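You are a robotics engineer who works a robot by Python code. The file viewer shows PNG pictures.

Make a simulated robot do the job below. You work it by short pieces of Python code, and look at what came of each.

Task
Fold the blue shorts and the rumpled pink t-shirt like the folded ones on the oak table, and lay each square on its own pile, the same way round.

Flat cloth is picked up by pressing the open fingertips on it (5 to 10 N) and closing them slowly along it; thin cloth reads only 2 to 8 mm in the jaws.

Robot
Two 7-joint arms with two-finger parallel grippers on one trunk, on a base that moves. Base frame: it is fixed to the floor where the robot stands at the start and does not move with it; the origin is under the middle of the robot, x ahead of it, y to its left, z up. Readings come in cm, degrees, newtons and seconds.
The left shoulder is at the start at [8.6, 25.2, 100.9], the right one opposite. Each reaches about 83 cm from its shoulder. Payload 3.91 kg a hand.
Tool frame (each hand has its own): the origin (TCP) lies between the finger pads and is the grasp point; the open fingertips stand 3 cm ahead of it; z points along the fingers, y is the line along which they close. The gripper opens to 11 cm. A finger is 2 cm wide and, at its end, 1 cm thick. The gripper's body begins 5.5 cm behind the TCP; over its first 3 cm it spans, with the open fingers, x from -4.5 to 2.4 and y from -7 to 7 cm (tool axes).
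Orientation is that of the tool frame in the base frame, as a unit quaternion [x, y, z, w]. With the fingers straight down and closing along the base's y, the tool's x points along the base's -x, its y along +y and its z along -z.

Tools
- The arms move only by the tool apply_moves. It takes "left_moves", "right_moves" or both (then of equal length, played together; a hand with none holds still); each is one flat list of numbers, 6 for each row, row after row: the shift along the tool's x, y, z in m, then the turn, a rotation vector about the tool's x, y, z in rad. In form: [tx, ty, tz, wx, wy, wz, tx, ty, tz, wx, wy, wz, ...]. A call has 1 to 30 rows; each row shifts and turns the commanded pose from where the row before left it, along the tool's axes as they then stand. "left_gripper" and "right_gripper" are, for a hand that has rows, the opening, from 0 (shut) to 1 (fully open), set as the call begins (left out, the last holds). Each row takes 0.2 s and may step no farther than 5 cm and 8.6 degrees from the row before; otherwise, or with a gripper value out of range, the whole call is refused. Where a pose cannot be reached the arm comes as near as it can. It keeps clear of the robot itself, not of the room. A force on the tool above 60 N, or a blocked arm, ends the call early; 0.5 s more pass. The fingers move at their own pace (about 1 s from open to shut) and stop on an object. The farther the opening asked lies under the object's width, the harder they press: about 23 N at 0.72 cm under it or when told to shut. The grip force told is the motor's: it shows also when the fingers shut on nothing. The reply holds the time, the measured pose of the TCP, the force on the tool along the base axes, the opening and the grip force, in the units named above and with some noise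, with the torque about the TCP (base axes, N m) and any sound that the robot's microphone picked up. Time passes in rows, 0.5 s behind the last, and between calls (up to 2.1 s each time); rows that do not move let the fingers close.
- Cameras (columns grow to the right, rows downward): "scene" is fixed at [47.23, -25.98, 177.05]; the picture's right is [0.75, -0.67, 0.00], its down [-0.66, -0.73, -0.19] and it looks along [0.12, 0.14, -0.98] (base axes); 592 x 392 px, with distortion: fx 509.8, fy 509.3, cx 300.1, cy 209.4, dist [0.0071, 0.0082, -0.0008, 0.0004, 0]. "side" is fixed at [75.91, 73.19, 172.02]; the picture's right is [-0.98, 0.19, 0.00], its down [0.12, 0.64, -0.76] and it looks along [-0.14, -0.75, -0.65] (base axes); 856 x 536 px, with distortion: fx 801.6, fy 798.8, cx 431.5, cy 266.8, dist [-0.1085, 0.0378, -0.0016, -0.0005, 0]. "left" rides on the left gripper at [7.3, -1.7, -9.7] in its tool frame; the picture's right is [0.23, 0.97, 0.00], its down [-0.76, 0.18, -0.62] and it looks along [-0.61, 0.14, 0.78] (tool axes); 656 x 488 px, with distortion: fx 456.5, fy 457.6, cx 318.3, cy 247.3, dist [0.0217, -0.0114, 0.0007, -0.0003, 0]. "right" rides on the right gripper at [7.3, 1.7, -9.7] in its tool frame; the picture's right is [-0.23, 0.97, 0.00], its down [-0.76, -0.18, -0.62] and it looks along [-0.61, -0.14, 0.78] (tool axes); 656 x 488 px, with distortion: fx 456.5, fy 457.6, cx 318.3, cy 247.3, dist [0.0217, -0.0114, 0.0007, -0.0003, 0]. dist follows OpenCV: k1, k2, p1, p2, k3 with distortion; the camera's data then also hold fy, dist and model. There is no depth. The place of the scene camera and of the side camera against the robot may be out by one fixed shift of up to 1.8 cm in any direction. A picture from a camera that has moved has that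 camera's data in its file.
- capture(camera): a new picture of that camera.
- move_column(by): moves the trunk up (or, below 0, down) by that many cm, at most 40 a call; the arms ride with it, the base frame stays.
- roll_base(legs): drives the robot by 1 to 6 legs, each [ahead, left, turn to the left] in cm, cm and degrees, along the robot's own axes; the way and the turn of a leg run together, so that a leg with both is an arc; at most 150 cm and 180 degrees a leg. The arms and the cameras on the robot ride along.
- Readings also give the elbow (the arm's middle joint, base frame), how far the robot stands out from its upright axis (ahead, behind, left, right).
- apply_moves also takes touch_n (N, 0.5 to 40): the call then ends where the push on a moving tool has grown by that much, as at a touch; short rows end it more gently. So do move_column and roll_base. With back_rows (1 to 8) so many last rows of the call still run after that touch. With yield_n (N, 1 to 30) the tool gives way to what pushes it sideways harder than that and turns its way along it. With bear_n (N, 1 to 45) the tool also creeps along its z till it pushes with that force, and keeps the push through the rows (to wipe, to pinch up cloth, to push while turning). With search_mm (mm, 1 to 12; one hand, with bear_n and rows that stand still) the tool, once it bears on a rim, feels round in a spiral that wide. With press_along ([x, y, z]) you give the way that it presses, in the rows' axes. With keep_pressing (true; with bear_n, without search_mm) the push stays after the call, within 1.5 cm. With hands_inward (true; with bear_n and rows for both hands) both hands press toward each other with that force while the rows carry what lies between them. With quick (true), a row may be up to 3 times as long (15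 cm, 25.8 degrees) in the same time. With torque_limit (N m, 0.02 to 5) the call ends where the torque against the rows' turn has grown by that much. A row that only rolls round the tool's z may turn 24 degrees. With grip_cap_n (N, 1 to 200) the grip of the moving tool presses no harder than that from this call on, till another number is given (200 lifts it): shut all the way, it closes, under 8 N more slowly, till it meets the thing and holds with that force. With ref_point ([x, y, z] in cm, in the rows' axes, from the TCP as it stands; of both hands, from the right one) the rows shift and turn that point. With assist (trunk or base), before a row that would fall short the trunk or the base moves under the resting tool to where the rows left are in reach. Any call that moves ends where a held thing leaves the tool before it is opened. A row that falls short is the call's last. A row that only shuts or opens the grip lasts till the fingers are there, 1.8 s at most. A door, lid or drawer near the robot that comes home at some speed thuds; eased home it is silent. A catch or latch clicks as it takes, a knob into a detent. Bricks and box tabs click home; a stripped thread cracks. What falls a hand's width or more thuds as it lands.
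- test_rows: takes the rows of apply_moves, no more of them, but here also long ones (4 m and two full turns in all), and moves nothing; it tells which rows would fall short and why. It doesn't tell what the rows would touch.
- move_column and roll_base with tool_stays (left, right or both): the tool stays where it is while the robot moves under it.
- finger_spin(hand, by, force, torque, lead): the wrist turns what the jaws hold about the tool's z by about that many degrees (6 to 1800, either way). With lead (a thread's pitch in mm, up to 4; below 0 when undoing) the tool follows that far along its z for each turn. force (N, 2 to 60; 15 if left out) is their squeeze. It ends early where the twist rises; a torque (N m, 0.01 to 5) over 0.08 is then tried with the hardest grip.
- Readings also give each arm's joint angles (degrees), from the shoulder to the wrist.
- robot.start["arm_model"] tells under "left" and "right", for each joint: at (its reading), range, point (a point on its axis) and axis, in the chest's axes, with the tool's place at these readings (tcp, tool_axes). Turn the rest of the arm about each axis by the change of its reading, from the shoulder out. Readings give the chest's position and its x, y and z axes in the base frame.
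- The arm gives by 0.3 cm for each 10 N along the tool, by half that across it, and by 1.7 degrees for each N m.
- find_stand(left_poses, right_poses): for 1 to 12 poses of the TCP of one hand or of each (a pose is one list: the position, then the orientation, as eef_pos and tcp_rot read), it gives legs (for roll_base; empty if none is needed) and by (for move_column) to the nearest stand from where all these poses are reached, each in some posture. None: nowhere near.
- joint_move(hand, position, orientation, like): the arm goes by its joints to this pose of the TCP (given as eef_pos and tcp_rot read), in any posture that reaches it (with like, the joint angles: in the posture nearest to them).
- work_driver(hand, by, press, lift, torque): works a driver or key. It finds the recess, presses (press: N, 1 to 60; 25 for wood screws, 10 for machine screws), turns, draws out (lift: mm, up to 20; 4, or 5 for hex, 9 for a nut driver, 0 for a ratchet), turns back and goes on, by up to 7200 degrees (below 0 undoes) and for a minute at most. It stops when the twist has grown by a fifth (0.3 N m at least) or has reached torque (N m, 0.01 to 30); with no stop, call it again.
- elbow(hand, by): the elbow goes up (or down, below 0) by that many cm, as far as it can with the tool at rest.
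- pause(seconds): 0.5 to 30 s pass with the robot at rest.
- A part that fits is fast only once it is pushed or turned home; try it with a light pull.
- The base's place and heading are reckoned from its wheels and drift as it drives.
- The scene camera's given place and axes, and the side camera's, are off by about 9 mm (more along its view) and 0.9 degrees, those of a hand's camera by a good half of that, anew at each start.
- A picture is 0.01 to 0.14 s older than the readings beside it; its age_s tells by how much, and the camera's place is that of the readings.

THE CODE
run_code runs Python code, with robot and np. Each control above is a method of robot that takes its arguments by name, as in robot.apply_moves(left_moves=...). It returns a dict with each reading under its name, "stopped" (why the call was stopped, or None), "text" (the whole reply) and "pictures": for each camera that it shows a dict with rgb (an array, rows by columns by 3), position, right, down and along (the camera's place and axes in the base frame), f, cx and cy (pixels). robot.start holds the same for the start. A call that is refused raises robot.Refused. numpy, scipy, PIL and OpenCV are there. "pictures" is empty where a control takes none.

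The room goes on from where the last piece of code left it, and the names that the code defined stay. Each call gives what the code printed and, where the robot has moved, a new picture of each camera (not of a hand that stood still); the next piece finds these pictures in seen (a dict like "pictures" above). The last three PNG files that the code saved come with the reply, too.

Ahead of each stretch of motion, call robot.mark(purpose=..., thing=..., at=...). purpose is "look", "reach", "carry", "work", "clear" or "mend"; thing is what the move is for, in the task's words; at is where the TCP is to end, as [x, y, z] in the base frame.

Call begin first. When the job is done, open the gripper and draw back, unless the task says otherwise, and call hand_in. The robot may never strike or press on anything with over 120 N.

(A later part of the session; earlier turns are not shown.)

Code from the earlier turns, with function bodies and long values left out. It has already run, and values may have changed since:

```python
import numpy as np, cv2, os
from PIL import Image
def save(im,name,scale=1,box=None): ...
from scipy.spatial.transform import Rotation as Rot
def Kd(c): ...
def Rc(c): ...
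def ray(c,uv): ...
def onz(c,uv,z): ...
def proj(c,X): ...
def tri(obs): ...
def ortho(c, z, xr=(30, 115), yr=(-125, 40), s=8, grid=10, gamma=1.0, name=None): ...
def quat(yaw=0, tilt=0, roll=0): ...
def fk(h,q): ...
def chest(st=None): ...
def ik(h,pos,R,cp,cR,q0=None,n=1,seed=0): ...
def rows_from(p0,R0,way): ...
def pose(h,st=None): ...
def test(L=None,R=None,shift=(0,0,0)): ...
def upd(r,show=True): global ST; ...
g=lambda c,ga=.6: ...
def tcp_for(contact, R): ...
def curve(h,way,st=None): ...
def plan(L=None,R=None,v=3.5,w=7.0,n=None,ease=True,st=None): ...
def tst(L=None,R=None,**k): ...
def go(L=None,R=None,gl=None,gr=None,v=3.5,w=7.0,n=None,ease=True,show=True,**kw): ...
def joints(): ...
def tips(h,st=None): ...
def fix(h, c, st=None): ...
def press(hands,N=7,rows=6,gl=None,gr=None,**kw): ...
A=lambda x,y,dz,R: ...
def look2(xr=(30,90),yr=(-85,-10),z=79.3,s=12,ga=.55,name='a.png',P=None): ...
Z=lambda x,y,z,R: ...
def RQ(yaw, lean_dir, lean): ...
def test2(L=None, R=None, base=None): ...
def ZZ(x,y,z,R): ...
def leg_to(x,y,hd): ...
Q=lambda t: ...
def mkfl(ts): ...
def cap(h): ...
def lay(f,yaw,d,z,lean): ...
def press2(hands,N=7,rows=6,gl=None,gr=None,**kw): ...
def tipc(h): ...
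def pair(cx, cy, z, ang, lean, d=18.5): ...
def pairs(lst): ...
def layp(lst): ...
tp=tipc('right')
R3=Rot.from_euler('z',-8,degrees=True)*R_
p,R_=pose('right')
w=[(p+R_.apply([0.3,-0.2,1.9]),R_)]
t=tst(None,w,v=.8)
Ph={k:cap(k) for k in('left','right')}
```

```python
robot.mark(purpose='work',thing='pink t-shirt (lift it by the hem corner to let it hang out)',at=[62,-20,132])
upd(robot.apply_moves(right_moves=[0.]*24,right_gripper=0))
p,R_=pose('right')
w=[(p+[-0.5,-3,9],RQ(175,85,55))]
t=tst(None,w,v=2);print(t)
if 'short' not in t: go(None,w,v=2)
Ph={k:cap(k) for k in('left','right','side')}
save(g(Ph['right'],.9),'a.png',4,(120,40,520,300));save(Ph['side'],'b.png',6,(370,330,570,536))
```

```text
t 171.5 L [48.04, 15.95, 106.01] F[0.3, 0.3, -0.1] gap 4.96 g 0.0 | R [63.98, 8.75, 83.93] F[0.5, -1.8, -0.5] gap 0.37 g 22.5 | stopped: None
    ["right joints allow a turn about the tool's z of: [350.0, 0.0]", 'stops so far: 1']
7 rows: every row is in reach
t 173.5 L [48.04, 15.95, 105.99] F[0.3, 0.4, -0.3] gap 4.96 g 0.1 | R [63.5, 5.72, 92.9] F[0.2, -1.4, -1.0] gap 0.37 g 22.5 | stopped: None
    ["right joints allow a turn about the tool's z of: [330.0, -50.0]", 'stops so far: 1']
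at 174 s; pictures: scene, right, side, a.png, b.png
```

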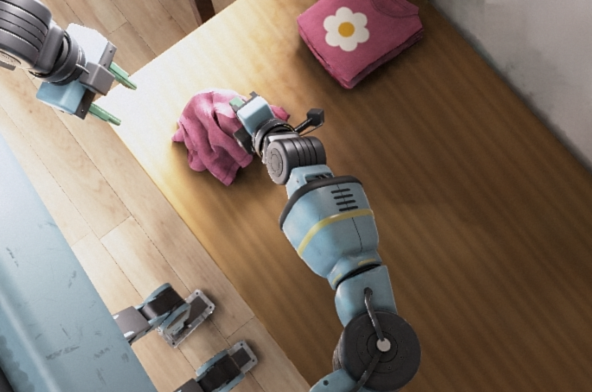

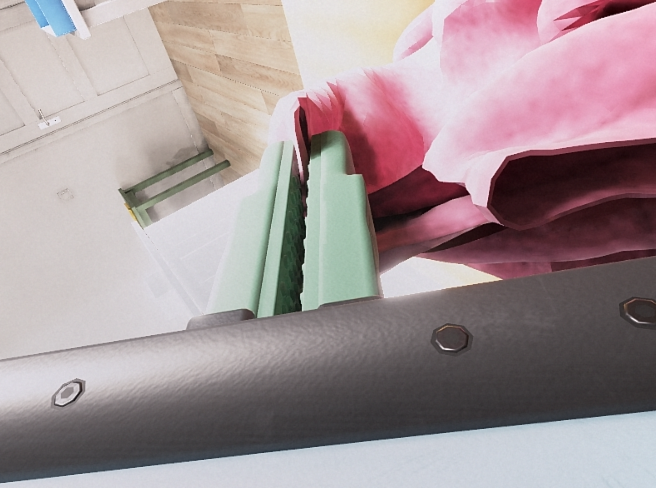

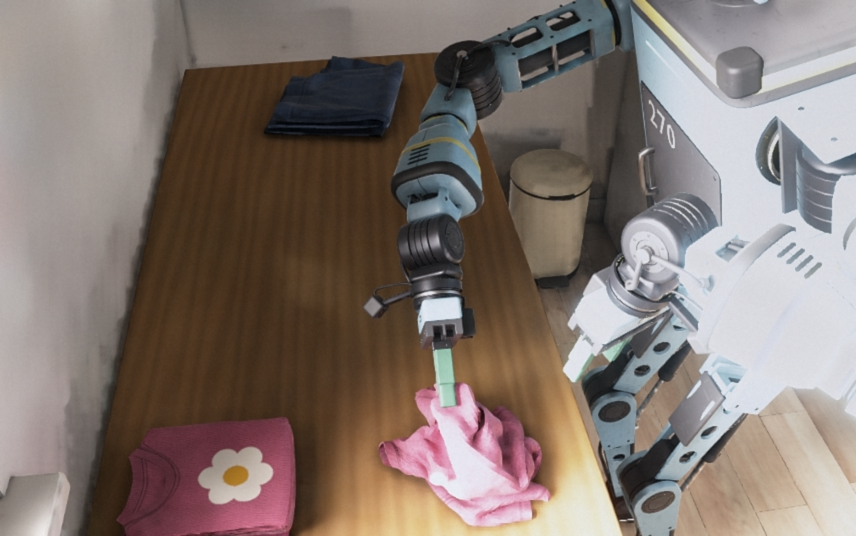

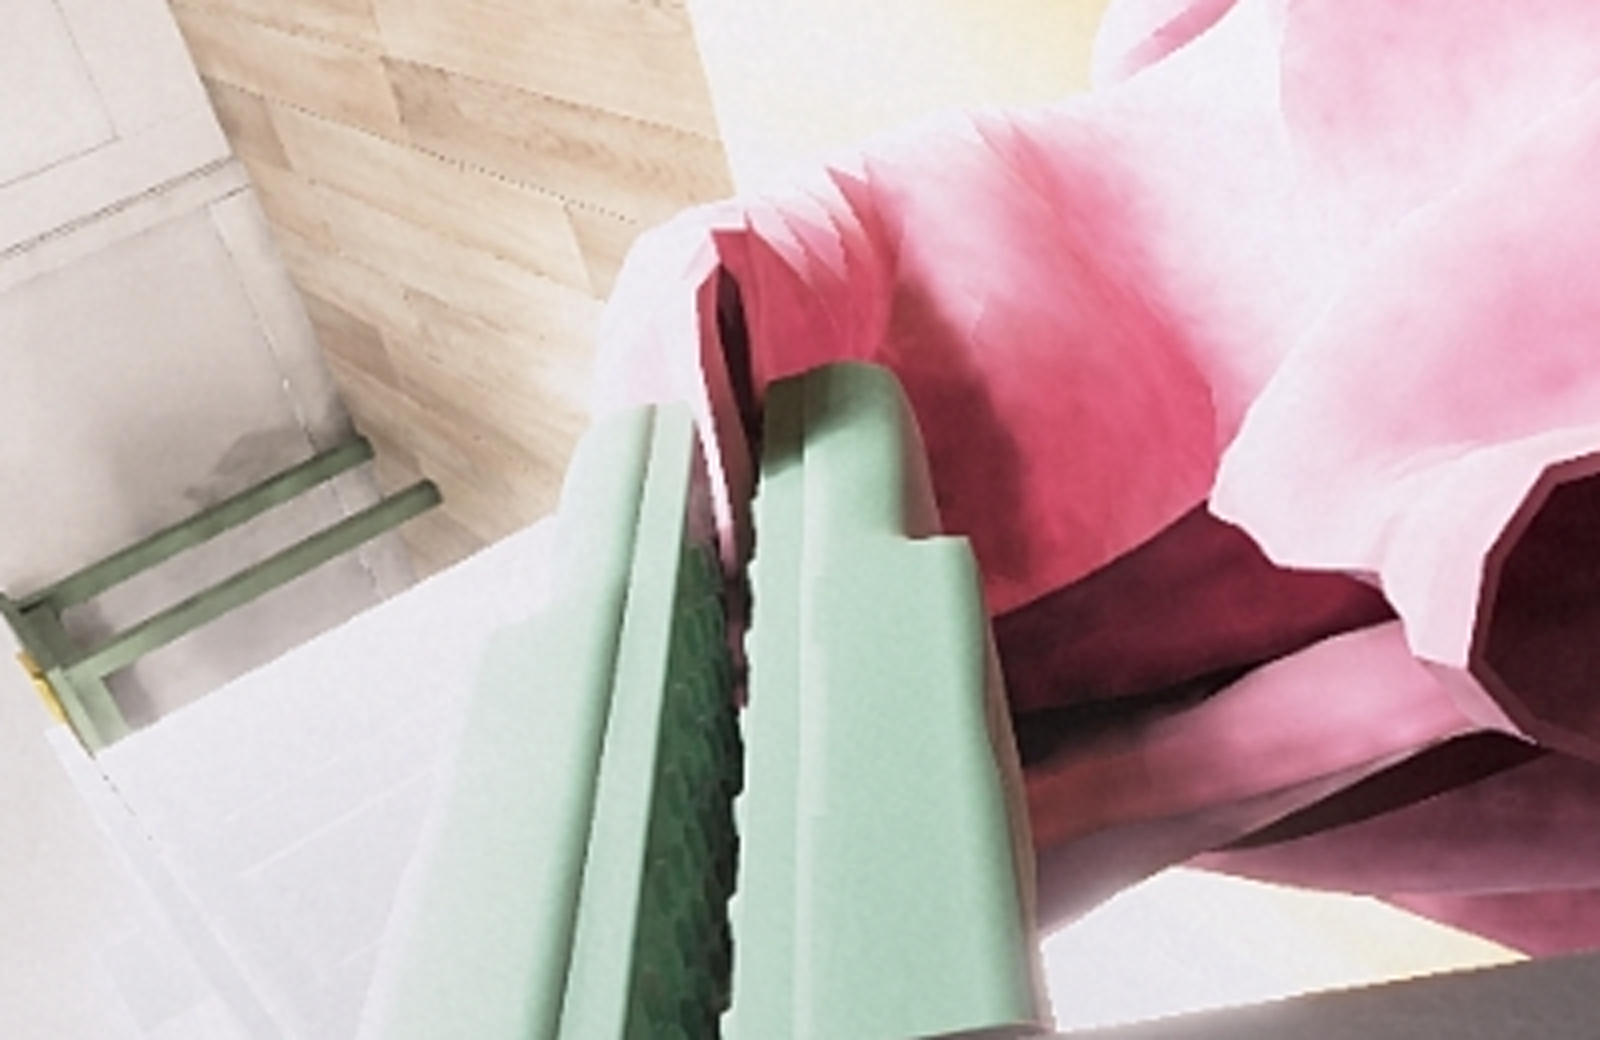

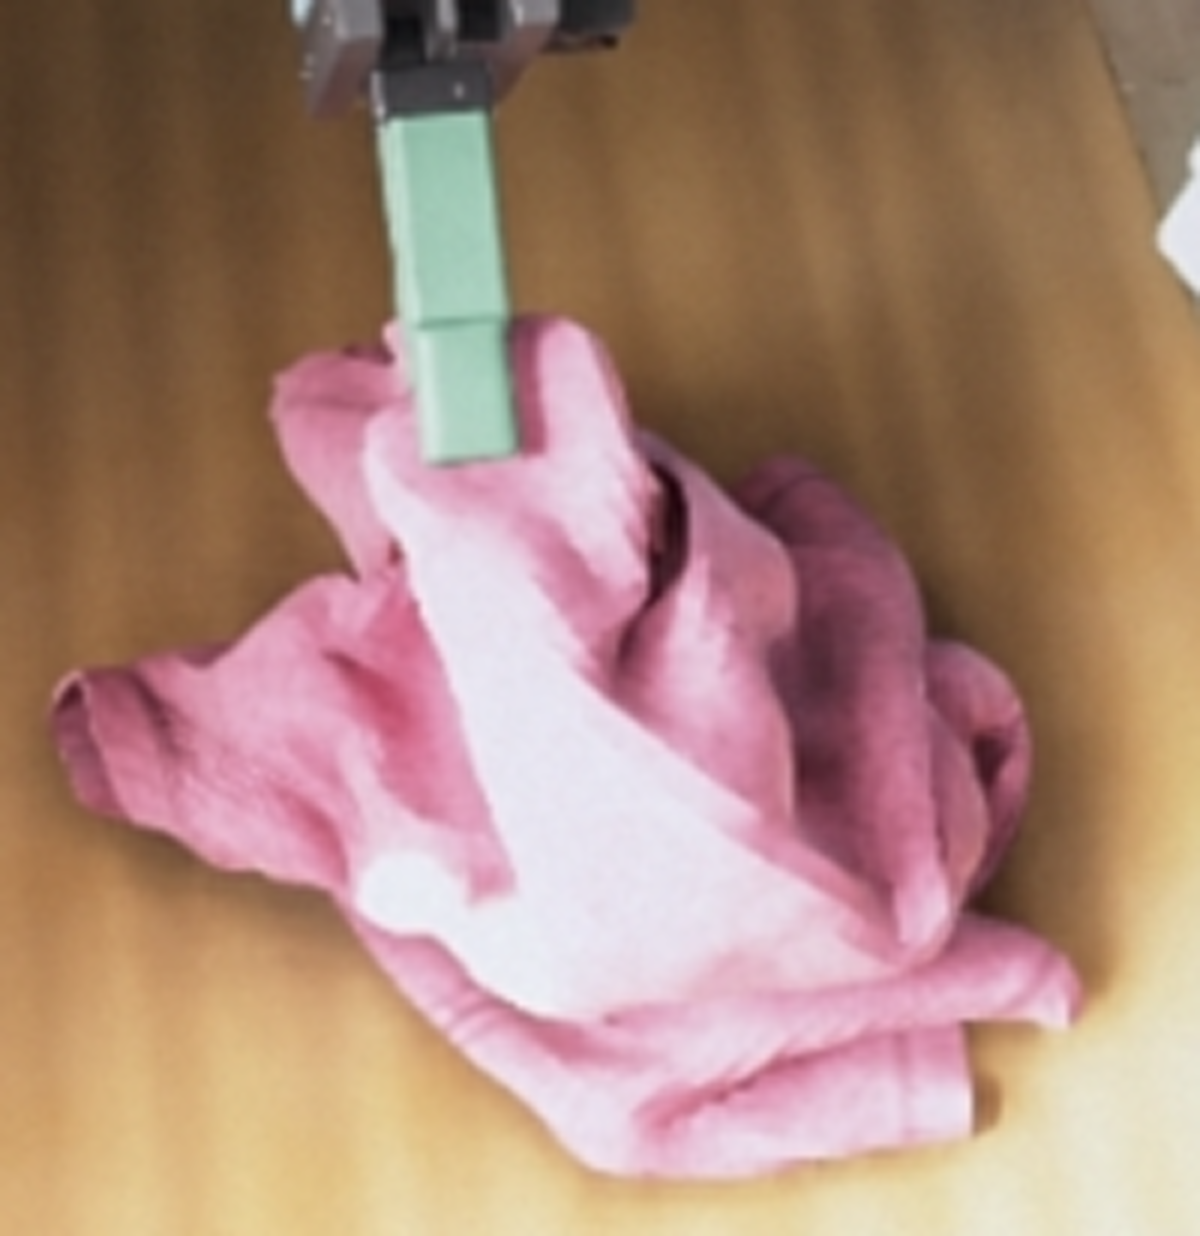

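```python
print(pose('left'), pose('right'))
print(joints())
sp=cap('side'); sc2=cap('scene')
save(sp,'a.png',1.5); save(sc2,'b.png',1.5)
```

```text
(array([ 48.04,  15.95, 105.99]), Rotation.from_matrix(array([[-0.4 ,  0.9 ,  0.18],
                            [ 0.88,  0.43, -0.18],
                            [-0.24,  0.08, -0.97]]))) (array([63.5 ,  5.72, 92.9 ]), Rotation.from_matrix(array([[ 1.  , -0.05,  0.07],
                            [-0.09, -0.57,  0.82],
                            [-0.  , -0.82, -0.57]])))
left [85.8, 83.7, -65.4, 142.1, 89.3, -80.4, -5.9] elbow [26.3, 44.11, 121.59]
right [89.7, 0.4, -102.1, 70.4, 108.0, -22.0, -124.6] elbow [50.49, -36.8, 112.99]
chest [17.04, -13.75, 123.11] base [16.26, -13.81, -0.8]
None
at 174 s; pictures: a.png, b.png
```

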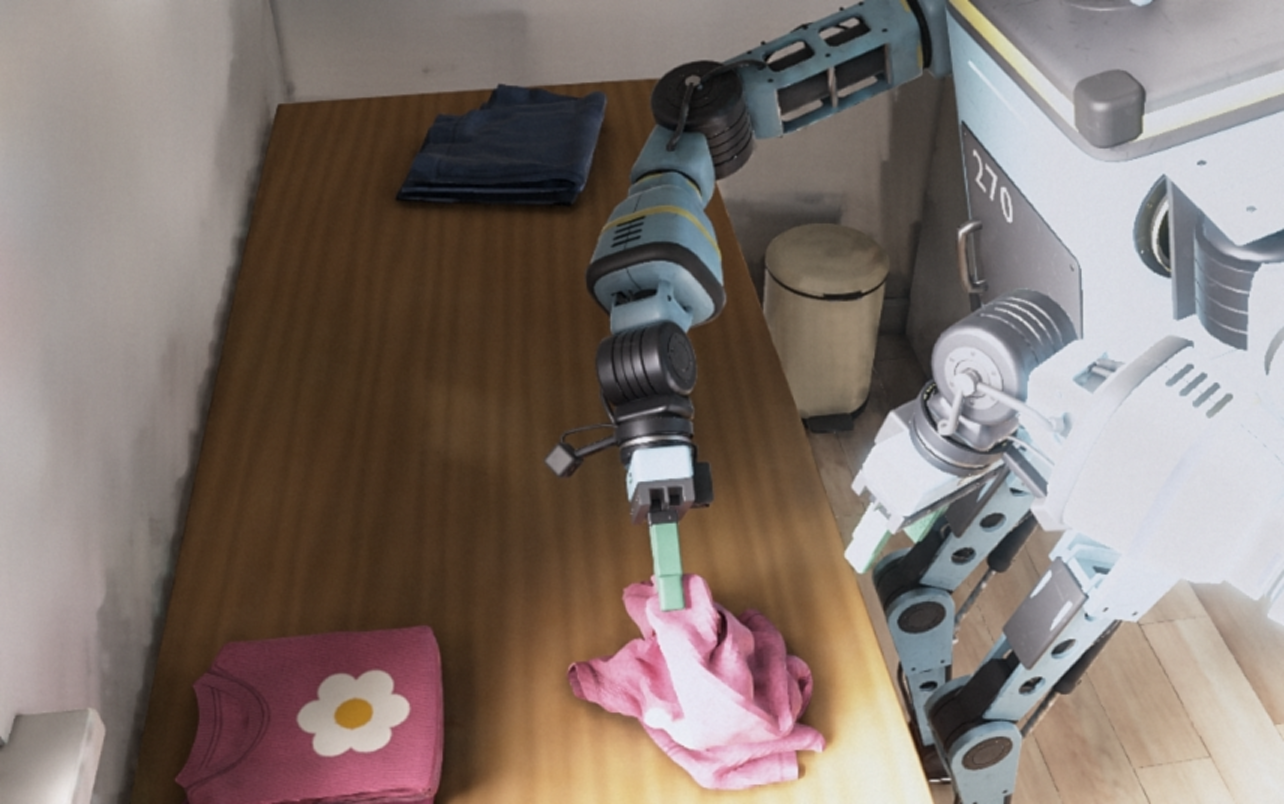

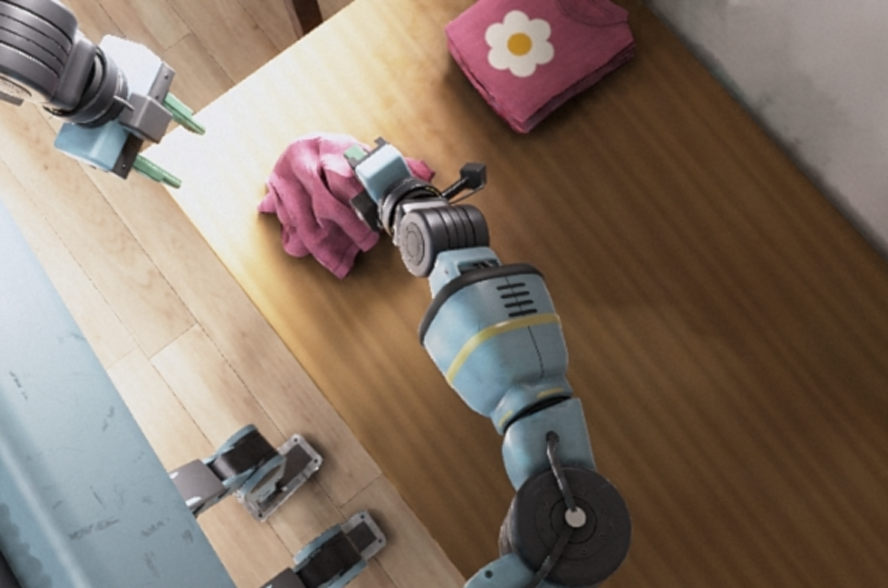

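```python
for (x,y,z,R) in [(62,-12,134,RQ(100,40,45)),(62,-15,134,RQ(90,30,50)),(60,-15,134,RQ(90,30,35)),(62,-15,134,RQ(110,60,55)),(60,-18,134,RQ(90,0,50))]:
    W_=[ZZ(63.5,4,108,RQ(150,75,52)),ZZ(x,y,z,R)]
    print((x,y,z),tst(None,W_,v=4)[:500]);print()
```

```text
(62, -12, 134) 14 rows: every row is in reach

(62, -15, 134) 15 rows: every row is in reach

(60, -15, 134) 15 rows: every row is in reach

(62, -15, 134) 15 rows: every row is in reach

(60, -18, 134) 16 rows: every row is in reach
at 174 s; pictures: scene, side
```

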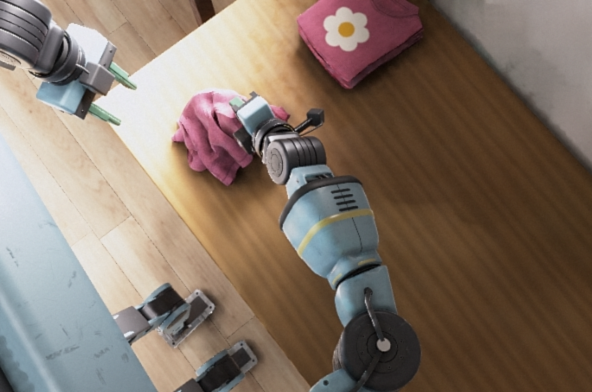

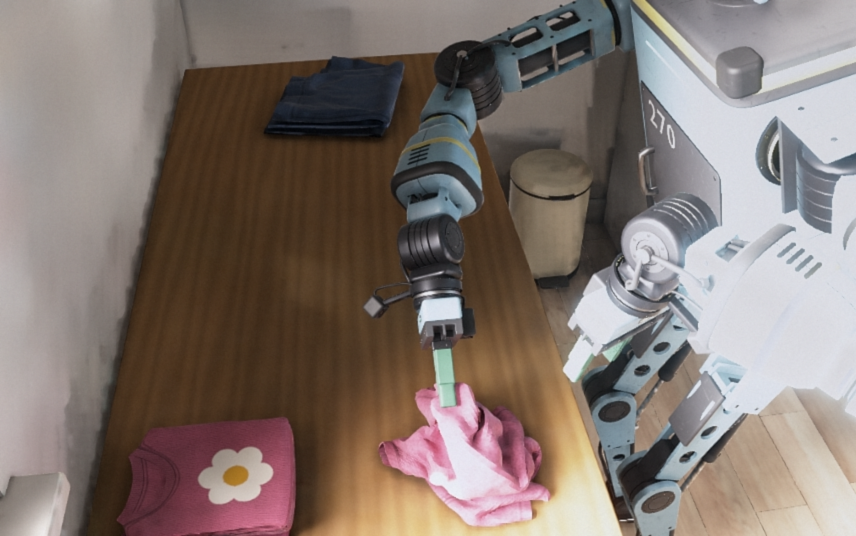

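```python
robot.mark(purpose="work",thing="pink t-shirt: lift by the hem corner so it hangs out",at=[61,-16,136])
W_=[ZZ(63.5,4,108,RQ(150,75,50)),ZZ(62,-15,134,RQ(90,30,38))]
r=go(None,W_,v=4)
robot.pause(seconds=1.0)
sp=cap('side'); sc2=cap('scene')
save(g(sp,.8),'a.png',2.2,box=(250,0,680,536)); save(sc2,'b.png',1.5)
```

```text
t 177.2 L [48.07, 15.95, 105.99] F[0.1, 0.6, 0.0] gap 4.96 g 0.0 | R [60.15, -16.01, 136.4] F[-0.8, -1.2, -2.2] gap 0.34 g 23.0 | stopped: None
    ["right joints allow a turn about the tool's z of: [150.0, -160.0]", 'stops so far: 1']
at 179 s; pictures: scene, right, side, a.png, b.png
```

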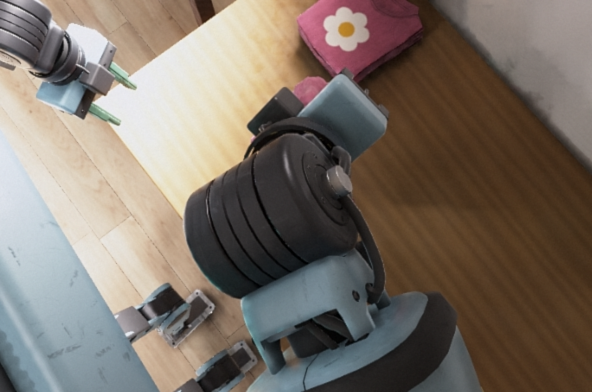

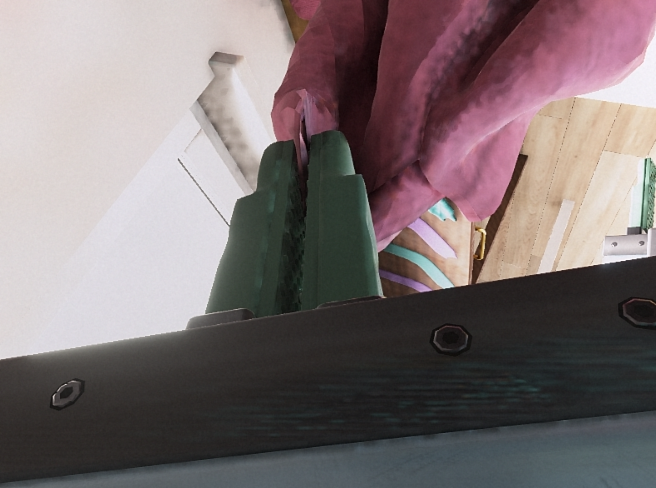

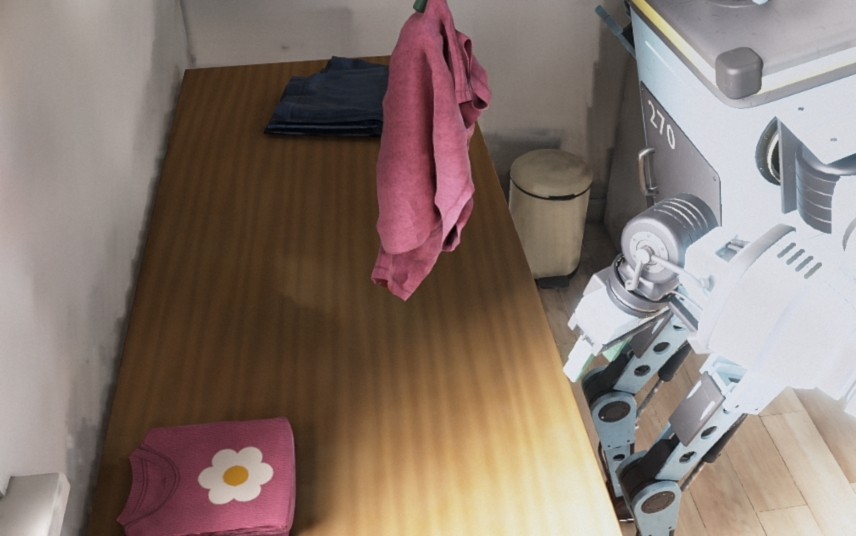

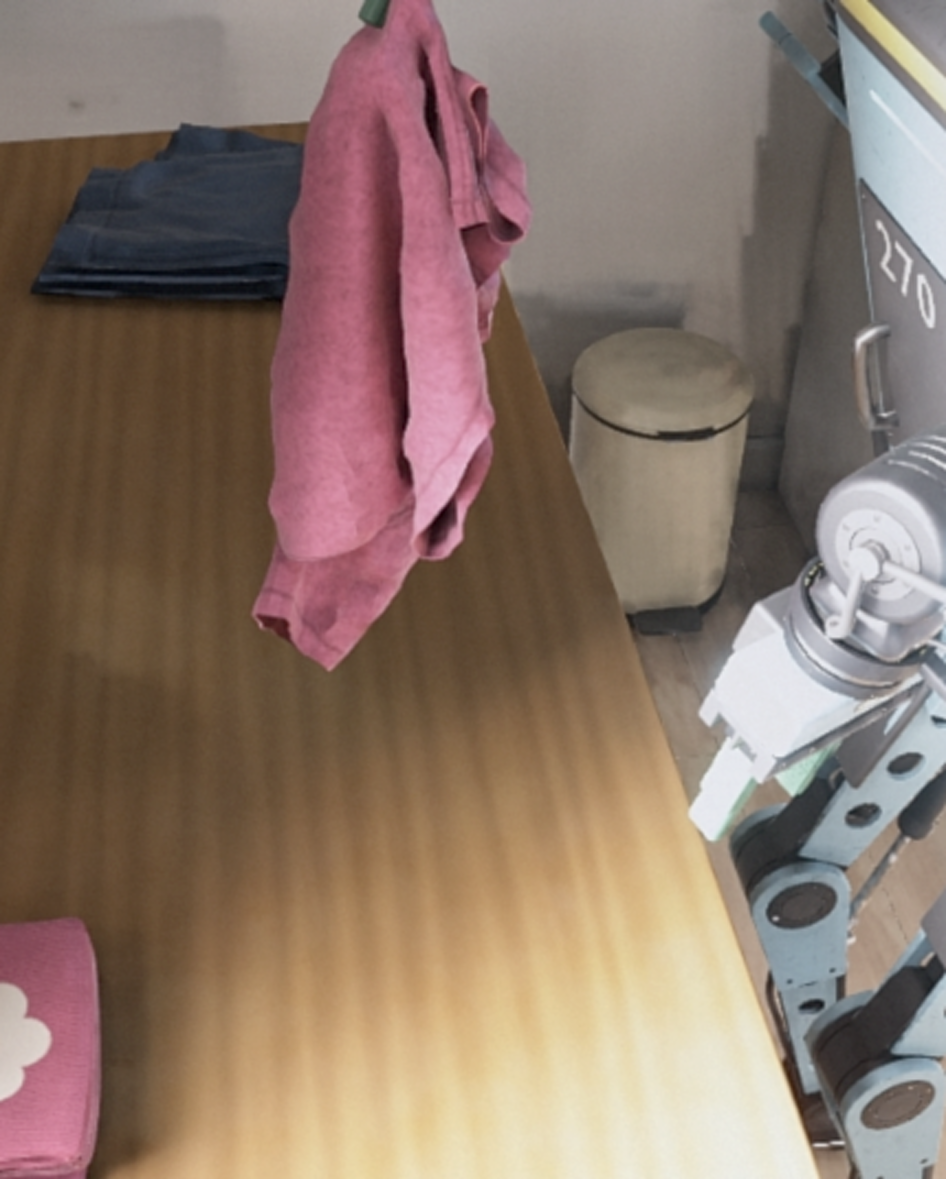

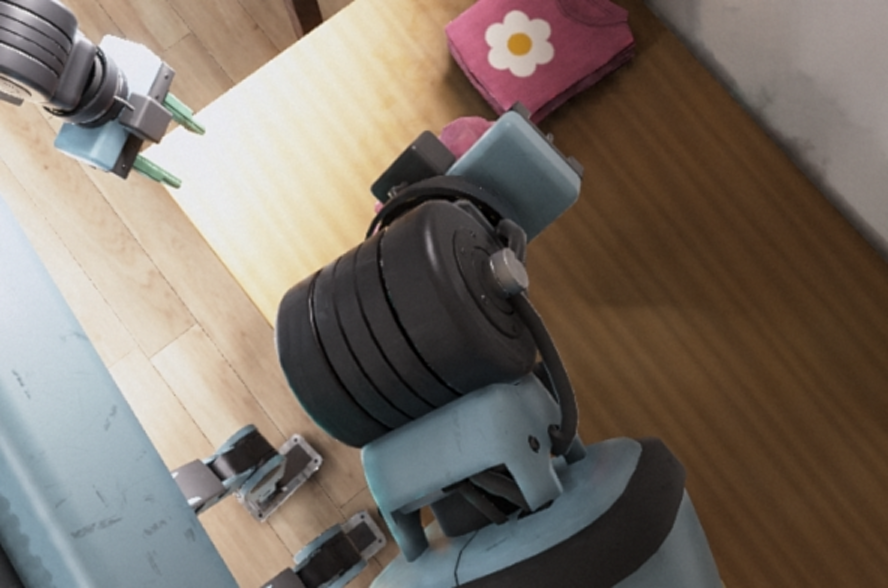

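```python
def capavg(h,n=6):
    P=[cap(h) for _ in range(n)]
    c=dict(P[-1]); c['rgb']=np.mean([p['rgb'].astype(float) for p in P],axis=0).round().astype(np.uint8); return c
sp=capavg('side')
save(g(sp,.8),'a.png',6,box=(410,0,520,190))
lp=cap('left'); save(lp,'b.png',1.5)
rp=cap('right'); save(g(rp,.8),'c.png',3,box=(256,0,656,300))
print(sp.keys())
for z in (134,125,115,105,95,85): print(z,proj(sp,[62,-15,z]).round())
```

```text
dict_keys(['position', 'right', 'down', 'along', 'f', 'cx', 'cy', 'fy', 'dist', 'model', 'age_s', 'rgb'])
134 [408.  21.]
125 [409.  90.]
115 [411. 159.]
105 [412. 219.]
95 [413. 274.]
85 [414. 322.]
at 181 s; pictures: a.png, b.png, c.png
```

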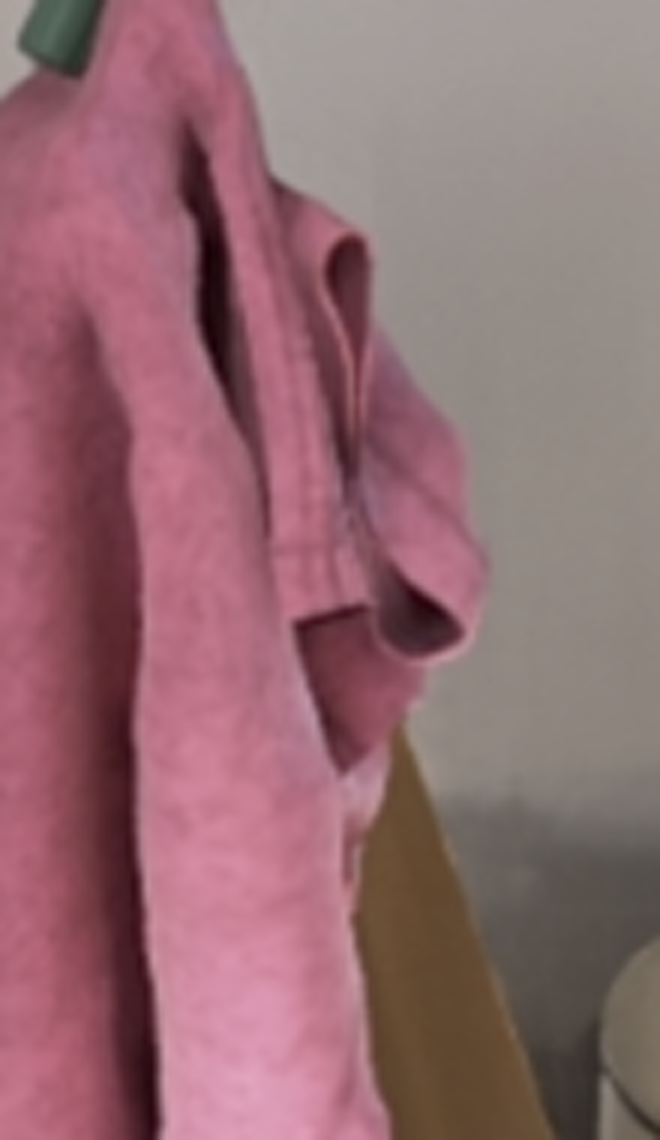

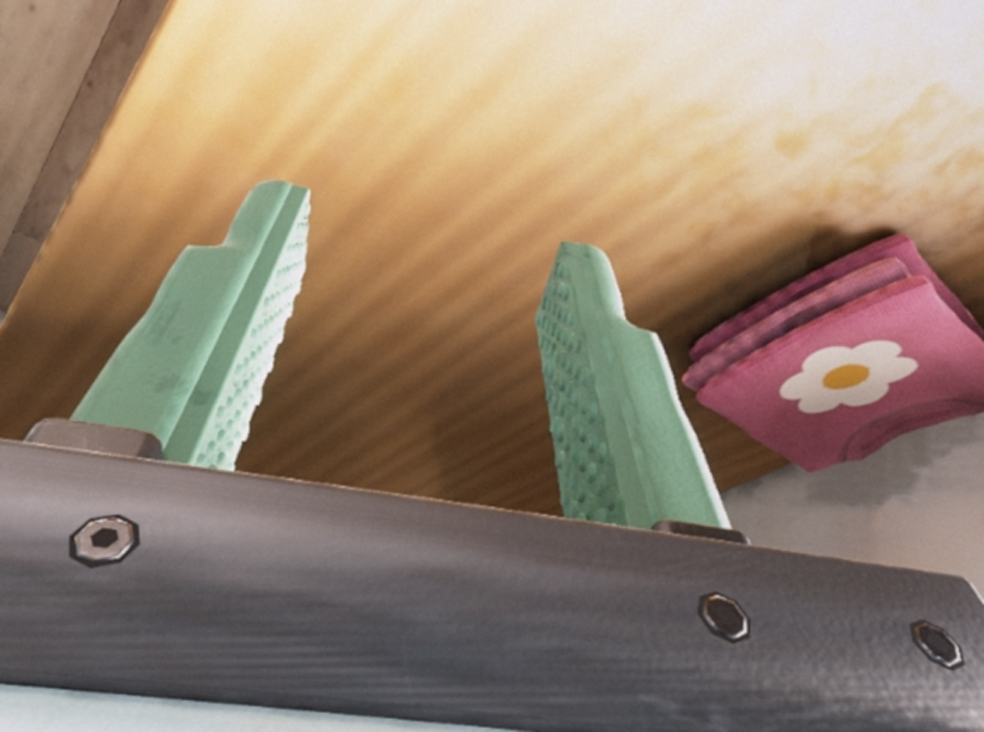

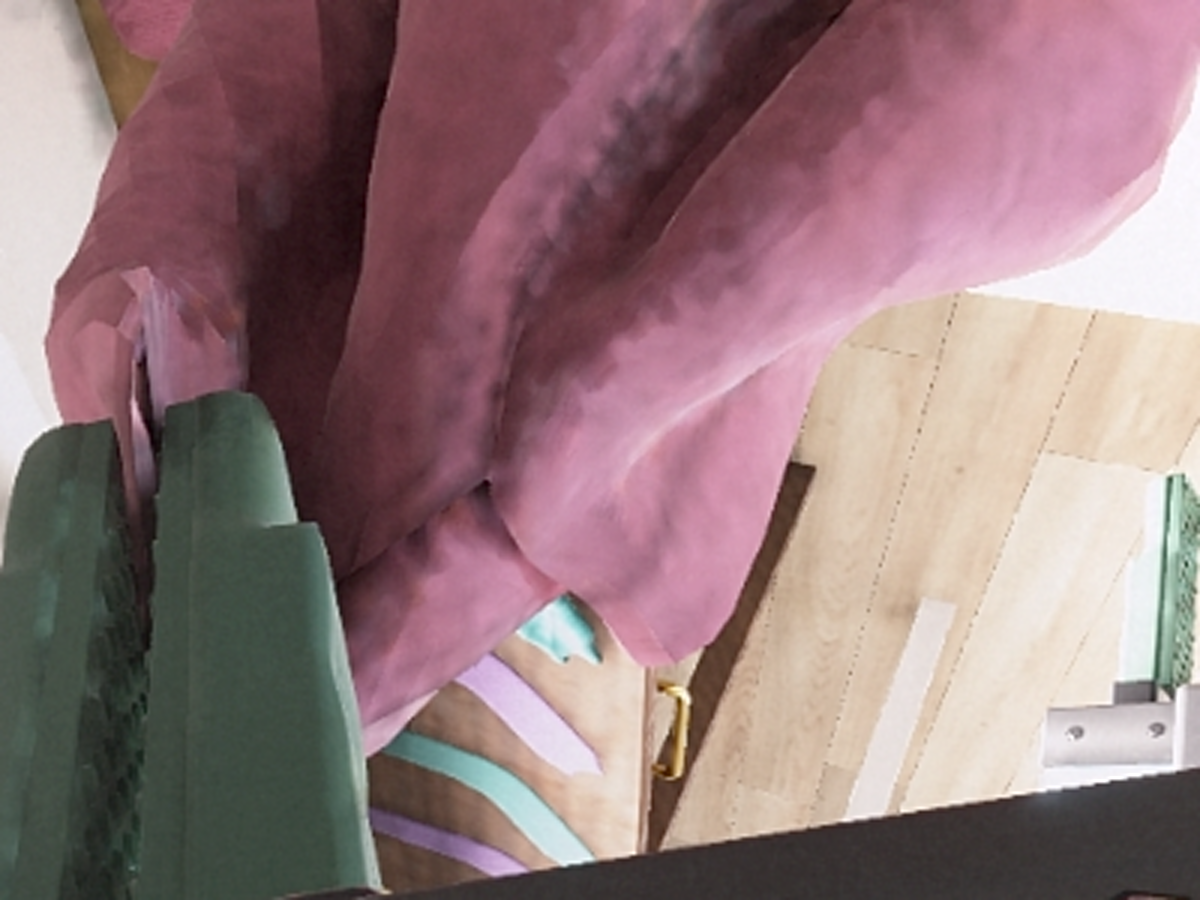

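```python
def RH(az,el=0,roll=0):
    # tool z toward compass az, raised by el; camera on top at roll 0
    z=np.array([np.cos(np.radians(el))*np.cos(np.radians(az)),np.cos(np.radians(el))*np.sin(np.radians(az)),np.sin(np.radians(el))])
    y=np.array([np.sin(np.radians(az)),-np.cos(np.radians(az)),0]); x=np.cross(y,z)
    return Rot.from_matrix(np.c_[x,y,z])*Rot.from_euler('z',roll,degrees=True)
print(RH(-75).as_matrix().round(2))
for L,R in [([ZZ(56,5,123,RH(-75,3))],[ZZ(63,-20,131,RQ(25,10,38))]),([ZZ(56,3,123,RH(-70,0))],[ZZ(65,-22,131,RQ(25,0,45))])]:
    print(tst(L,R,v=3)[:600])
```

```text
[[ 0.   -0.97  0.26]
 [ 0.   -0.26 -0.97]
 [ 1.    0.   -0.  ]]
28 rows: every row is in reach
28 rows: left hand would fall short: row 3, 4, 5, 6, 7, 8, 9, 10, 11, 12, 13, 14, 15, 16, 18 (row 3: joint 4 at its end (1 is at the shoulder); short by 0.7 cm and 6.0 degrees; another posture of the arm reaches the last pose; with assist the robot looks for a place from which the rows are in reach)
at 181 s; pictures: scene, side
```

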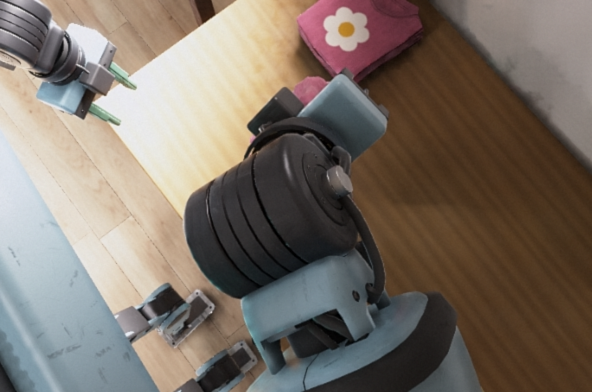

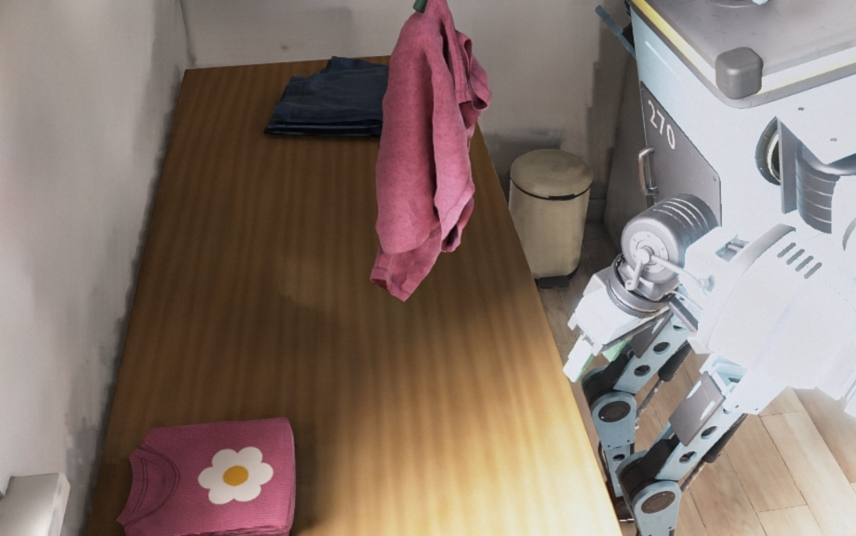

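```python
L=[ZZ(55,2,109,RH(-70,-35,180))];R=[ZZ(63,-20,131,RQ(35,10,38))]
t=tst(L,R,v=3);print(t[:400])
if 'short' not in t:
    robot.mark(purpose="reach",thing="pink t-shirt: other hem corner (turn it toward the left hand)",at=[54,4,111])
    r=go(L,R,v=3,w=6)
    robot.pause(seconds=.8)
    sp=capavg('side');lp=capavg('left',3)
    save(g(sp,.8),'a.png',3.5,box=(330,0,560,330)); save(g(lp,.8),'b.png',2)
```

```text
10 rows: every row is in reach
t 183.8 L [54.11, 4.27, 110.76] F[0.2, 0.3, 0.4] gap 4.96 g 0.0 | R [61.22, -20.19, 133.32] F[-0.8, -1.0, -2.4] gap 0.34 g 22.4 | stopped: None
    ["left joints allow a turn about the tool's z of: [150.0, -190.0]", "right joints allow a turn about the tool's z of: [130.0, -210.0]", 'stops so far: 1']
at 185 s; pictures: scene, right, left, side, a.png, b.png
```

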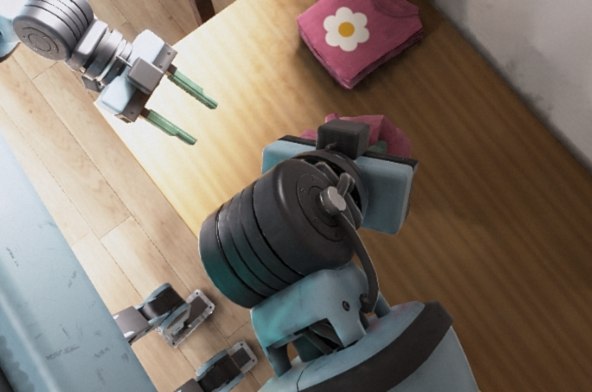

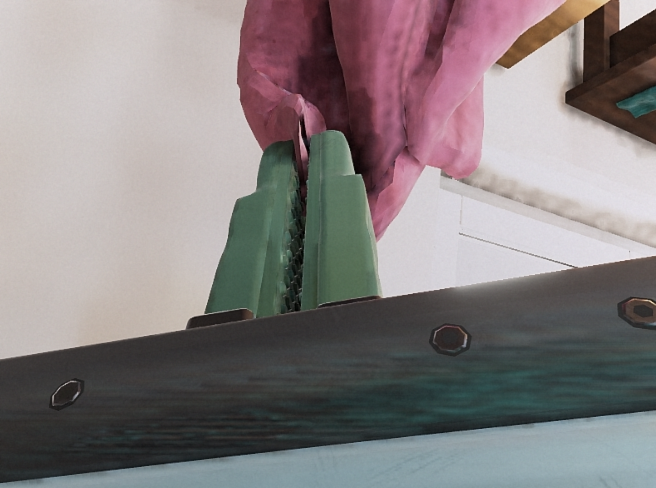

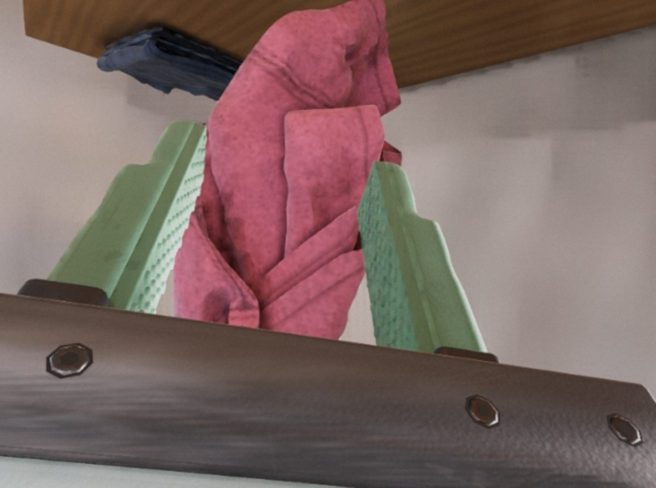

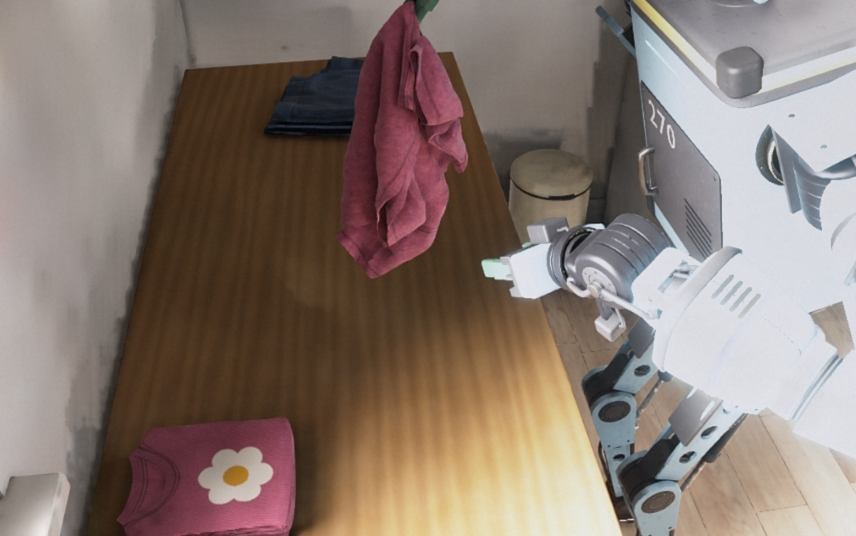

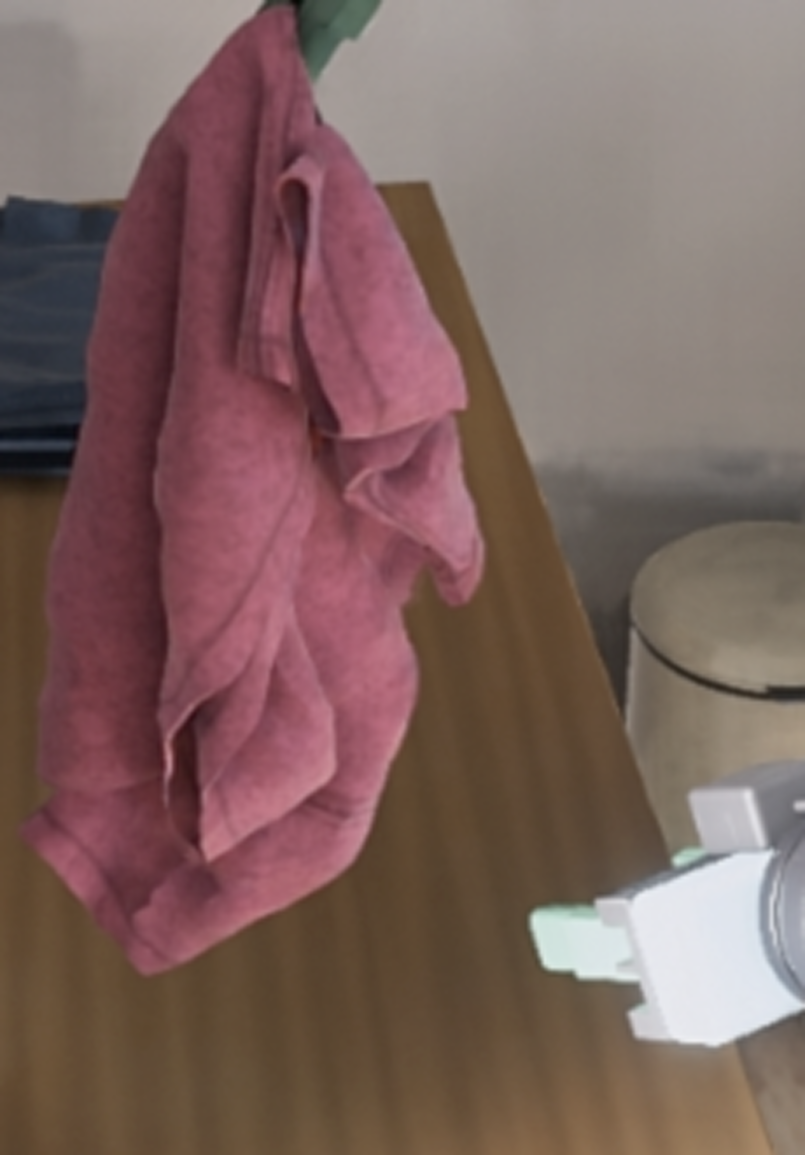

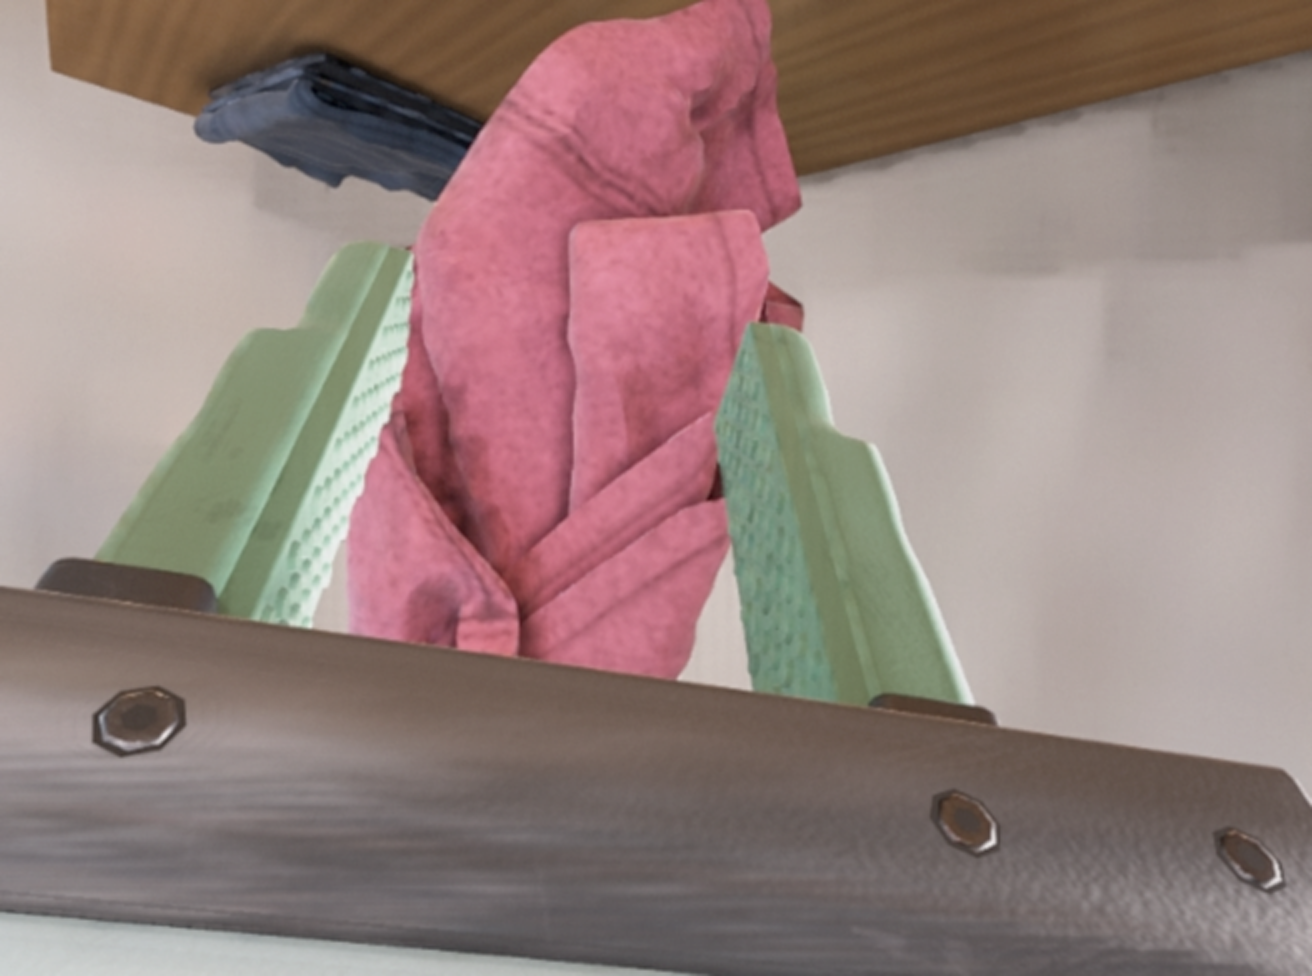

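```python
def enh(im,box,scale,rot=False,lo=1,hi=99,sharp=1.0):
    a=(im['rgb'] if isinstance(im,dict) else im)[box[1]:box[3],box[0]:box[2]].astype(np.float32)
    a=cv2.resize(a,None,fx=scale,fy=scale,interpolation=cv2.INTER_LANCZOS4)
    b=cv2.GaussianBlur(a,(0,0),scale*2.0); a=a+sharp*(a-b)
    l,h=np.percentile(a,[lo,hi]); a=np.clip((a-l)/(h-l),0,1)**.85*255
    a=a.astype(np.uint8)
    return np.ascontiguousarray(a[::-1,::-1]) if rot else a
sp=capavg('side',12)
Image.fromarray(enh(sp,(380,0,490,190),6.5)).save('a.png')
Image.fromarray(enh(lp,(150,0,430,350),3.3,rot=True)).save('b.png')
rp=capavg('right',3)
Image.fromarray(enh(rp,(220,0,580,260),3.5)).save('c.png')
```

```text
at 185 s; pictures: a.png, b.png, c.png
```

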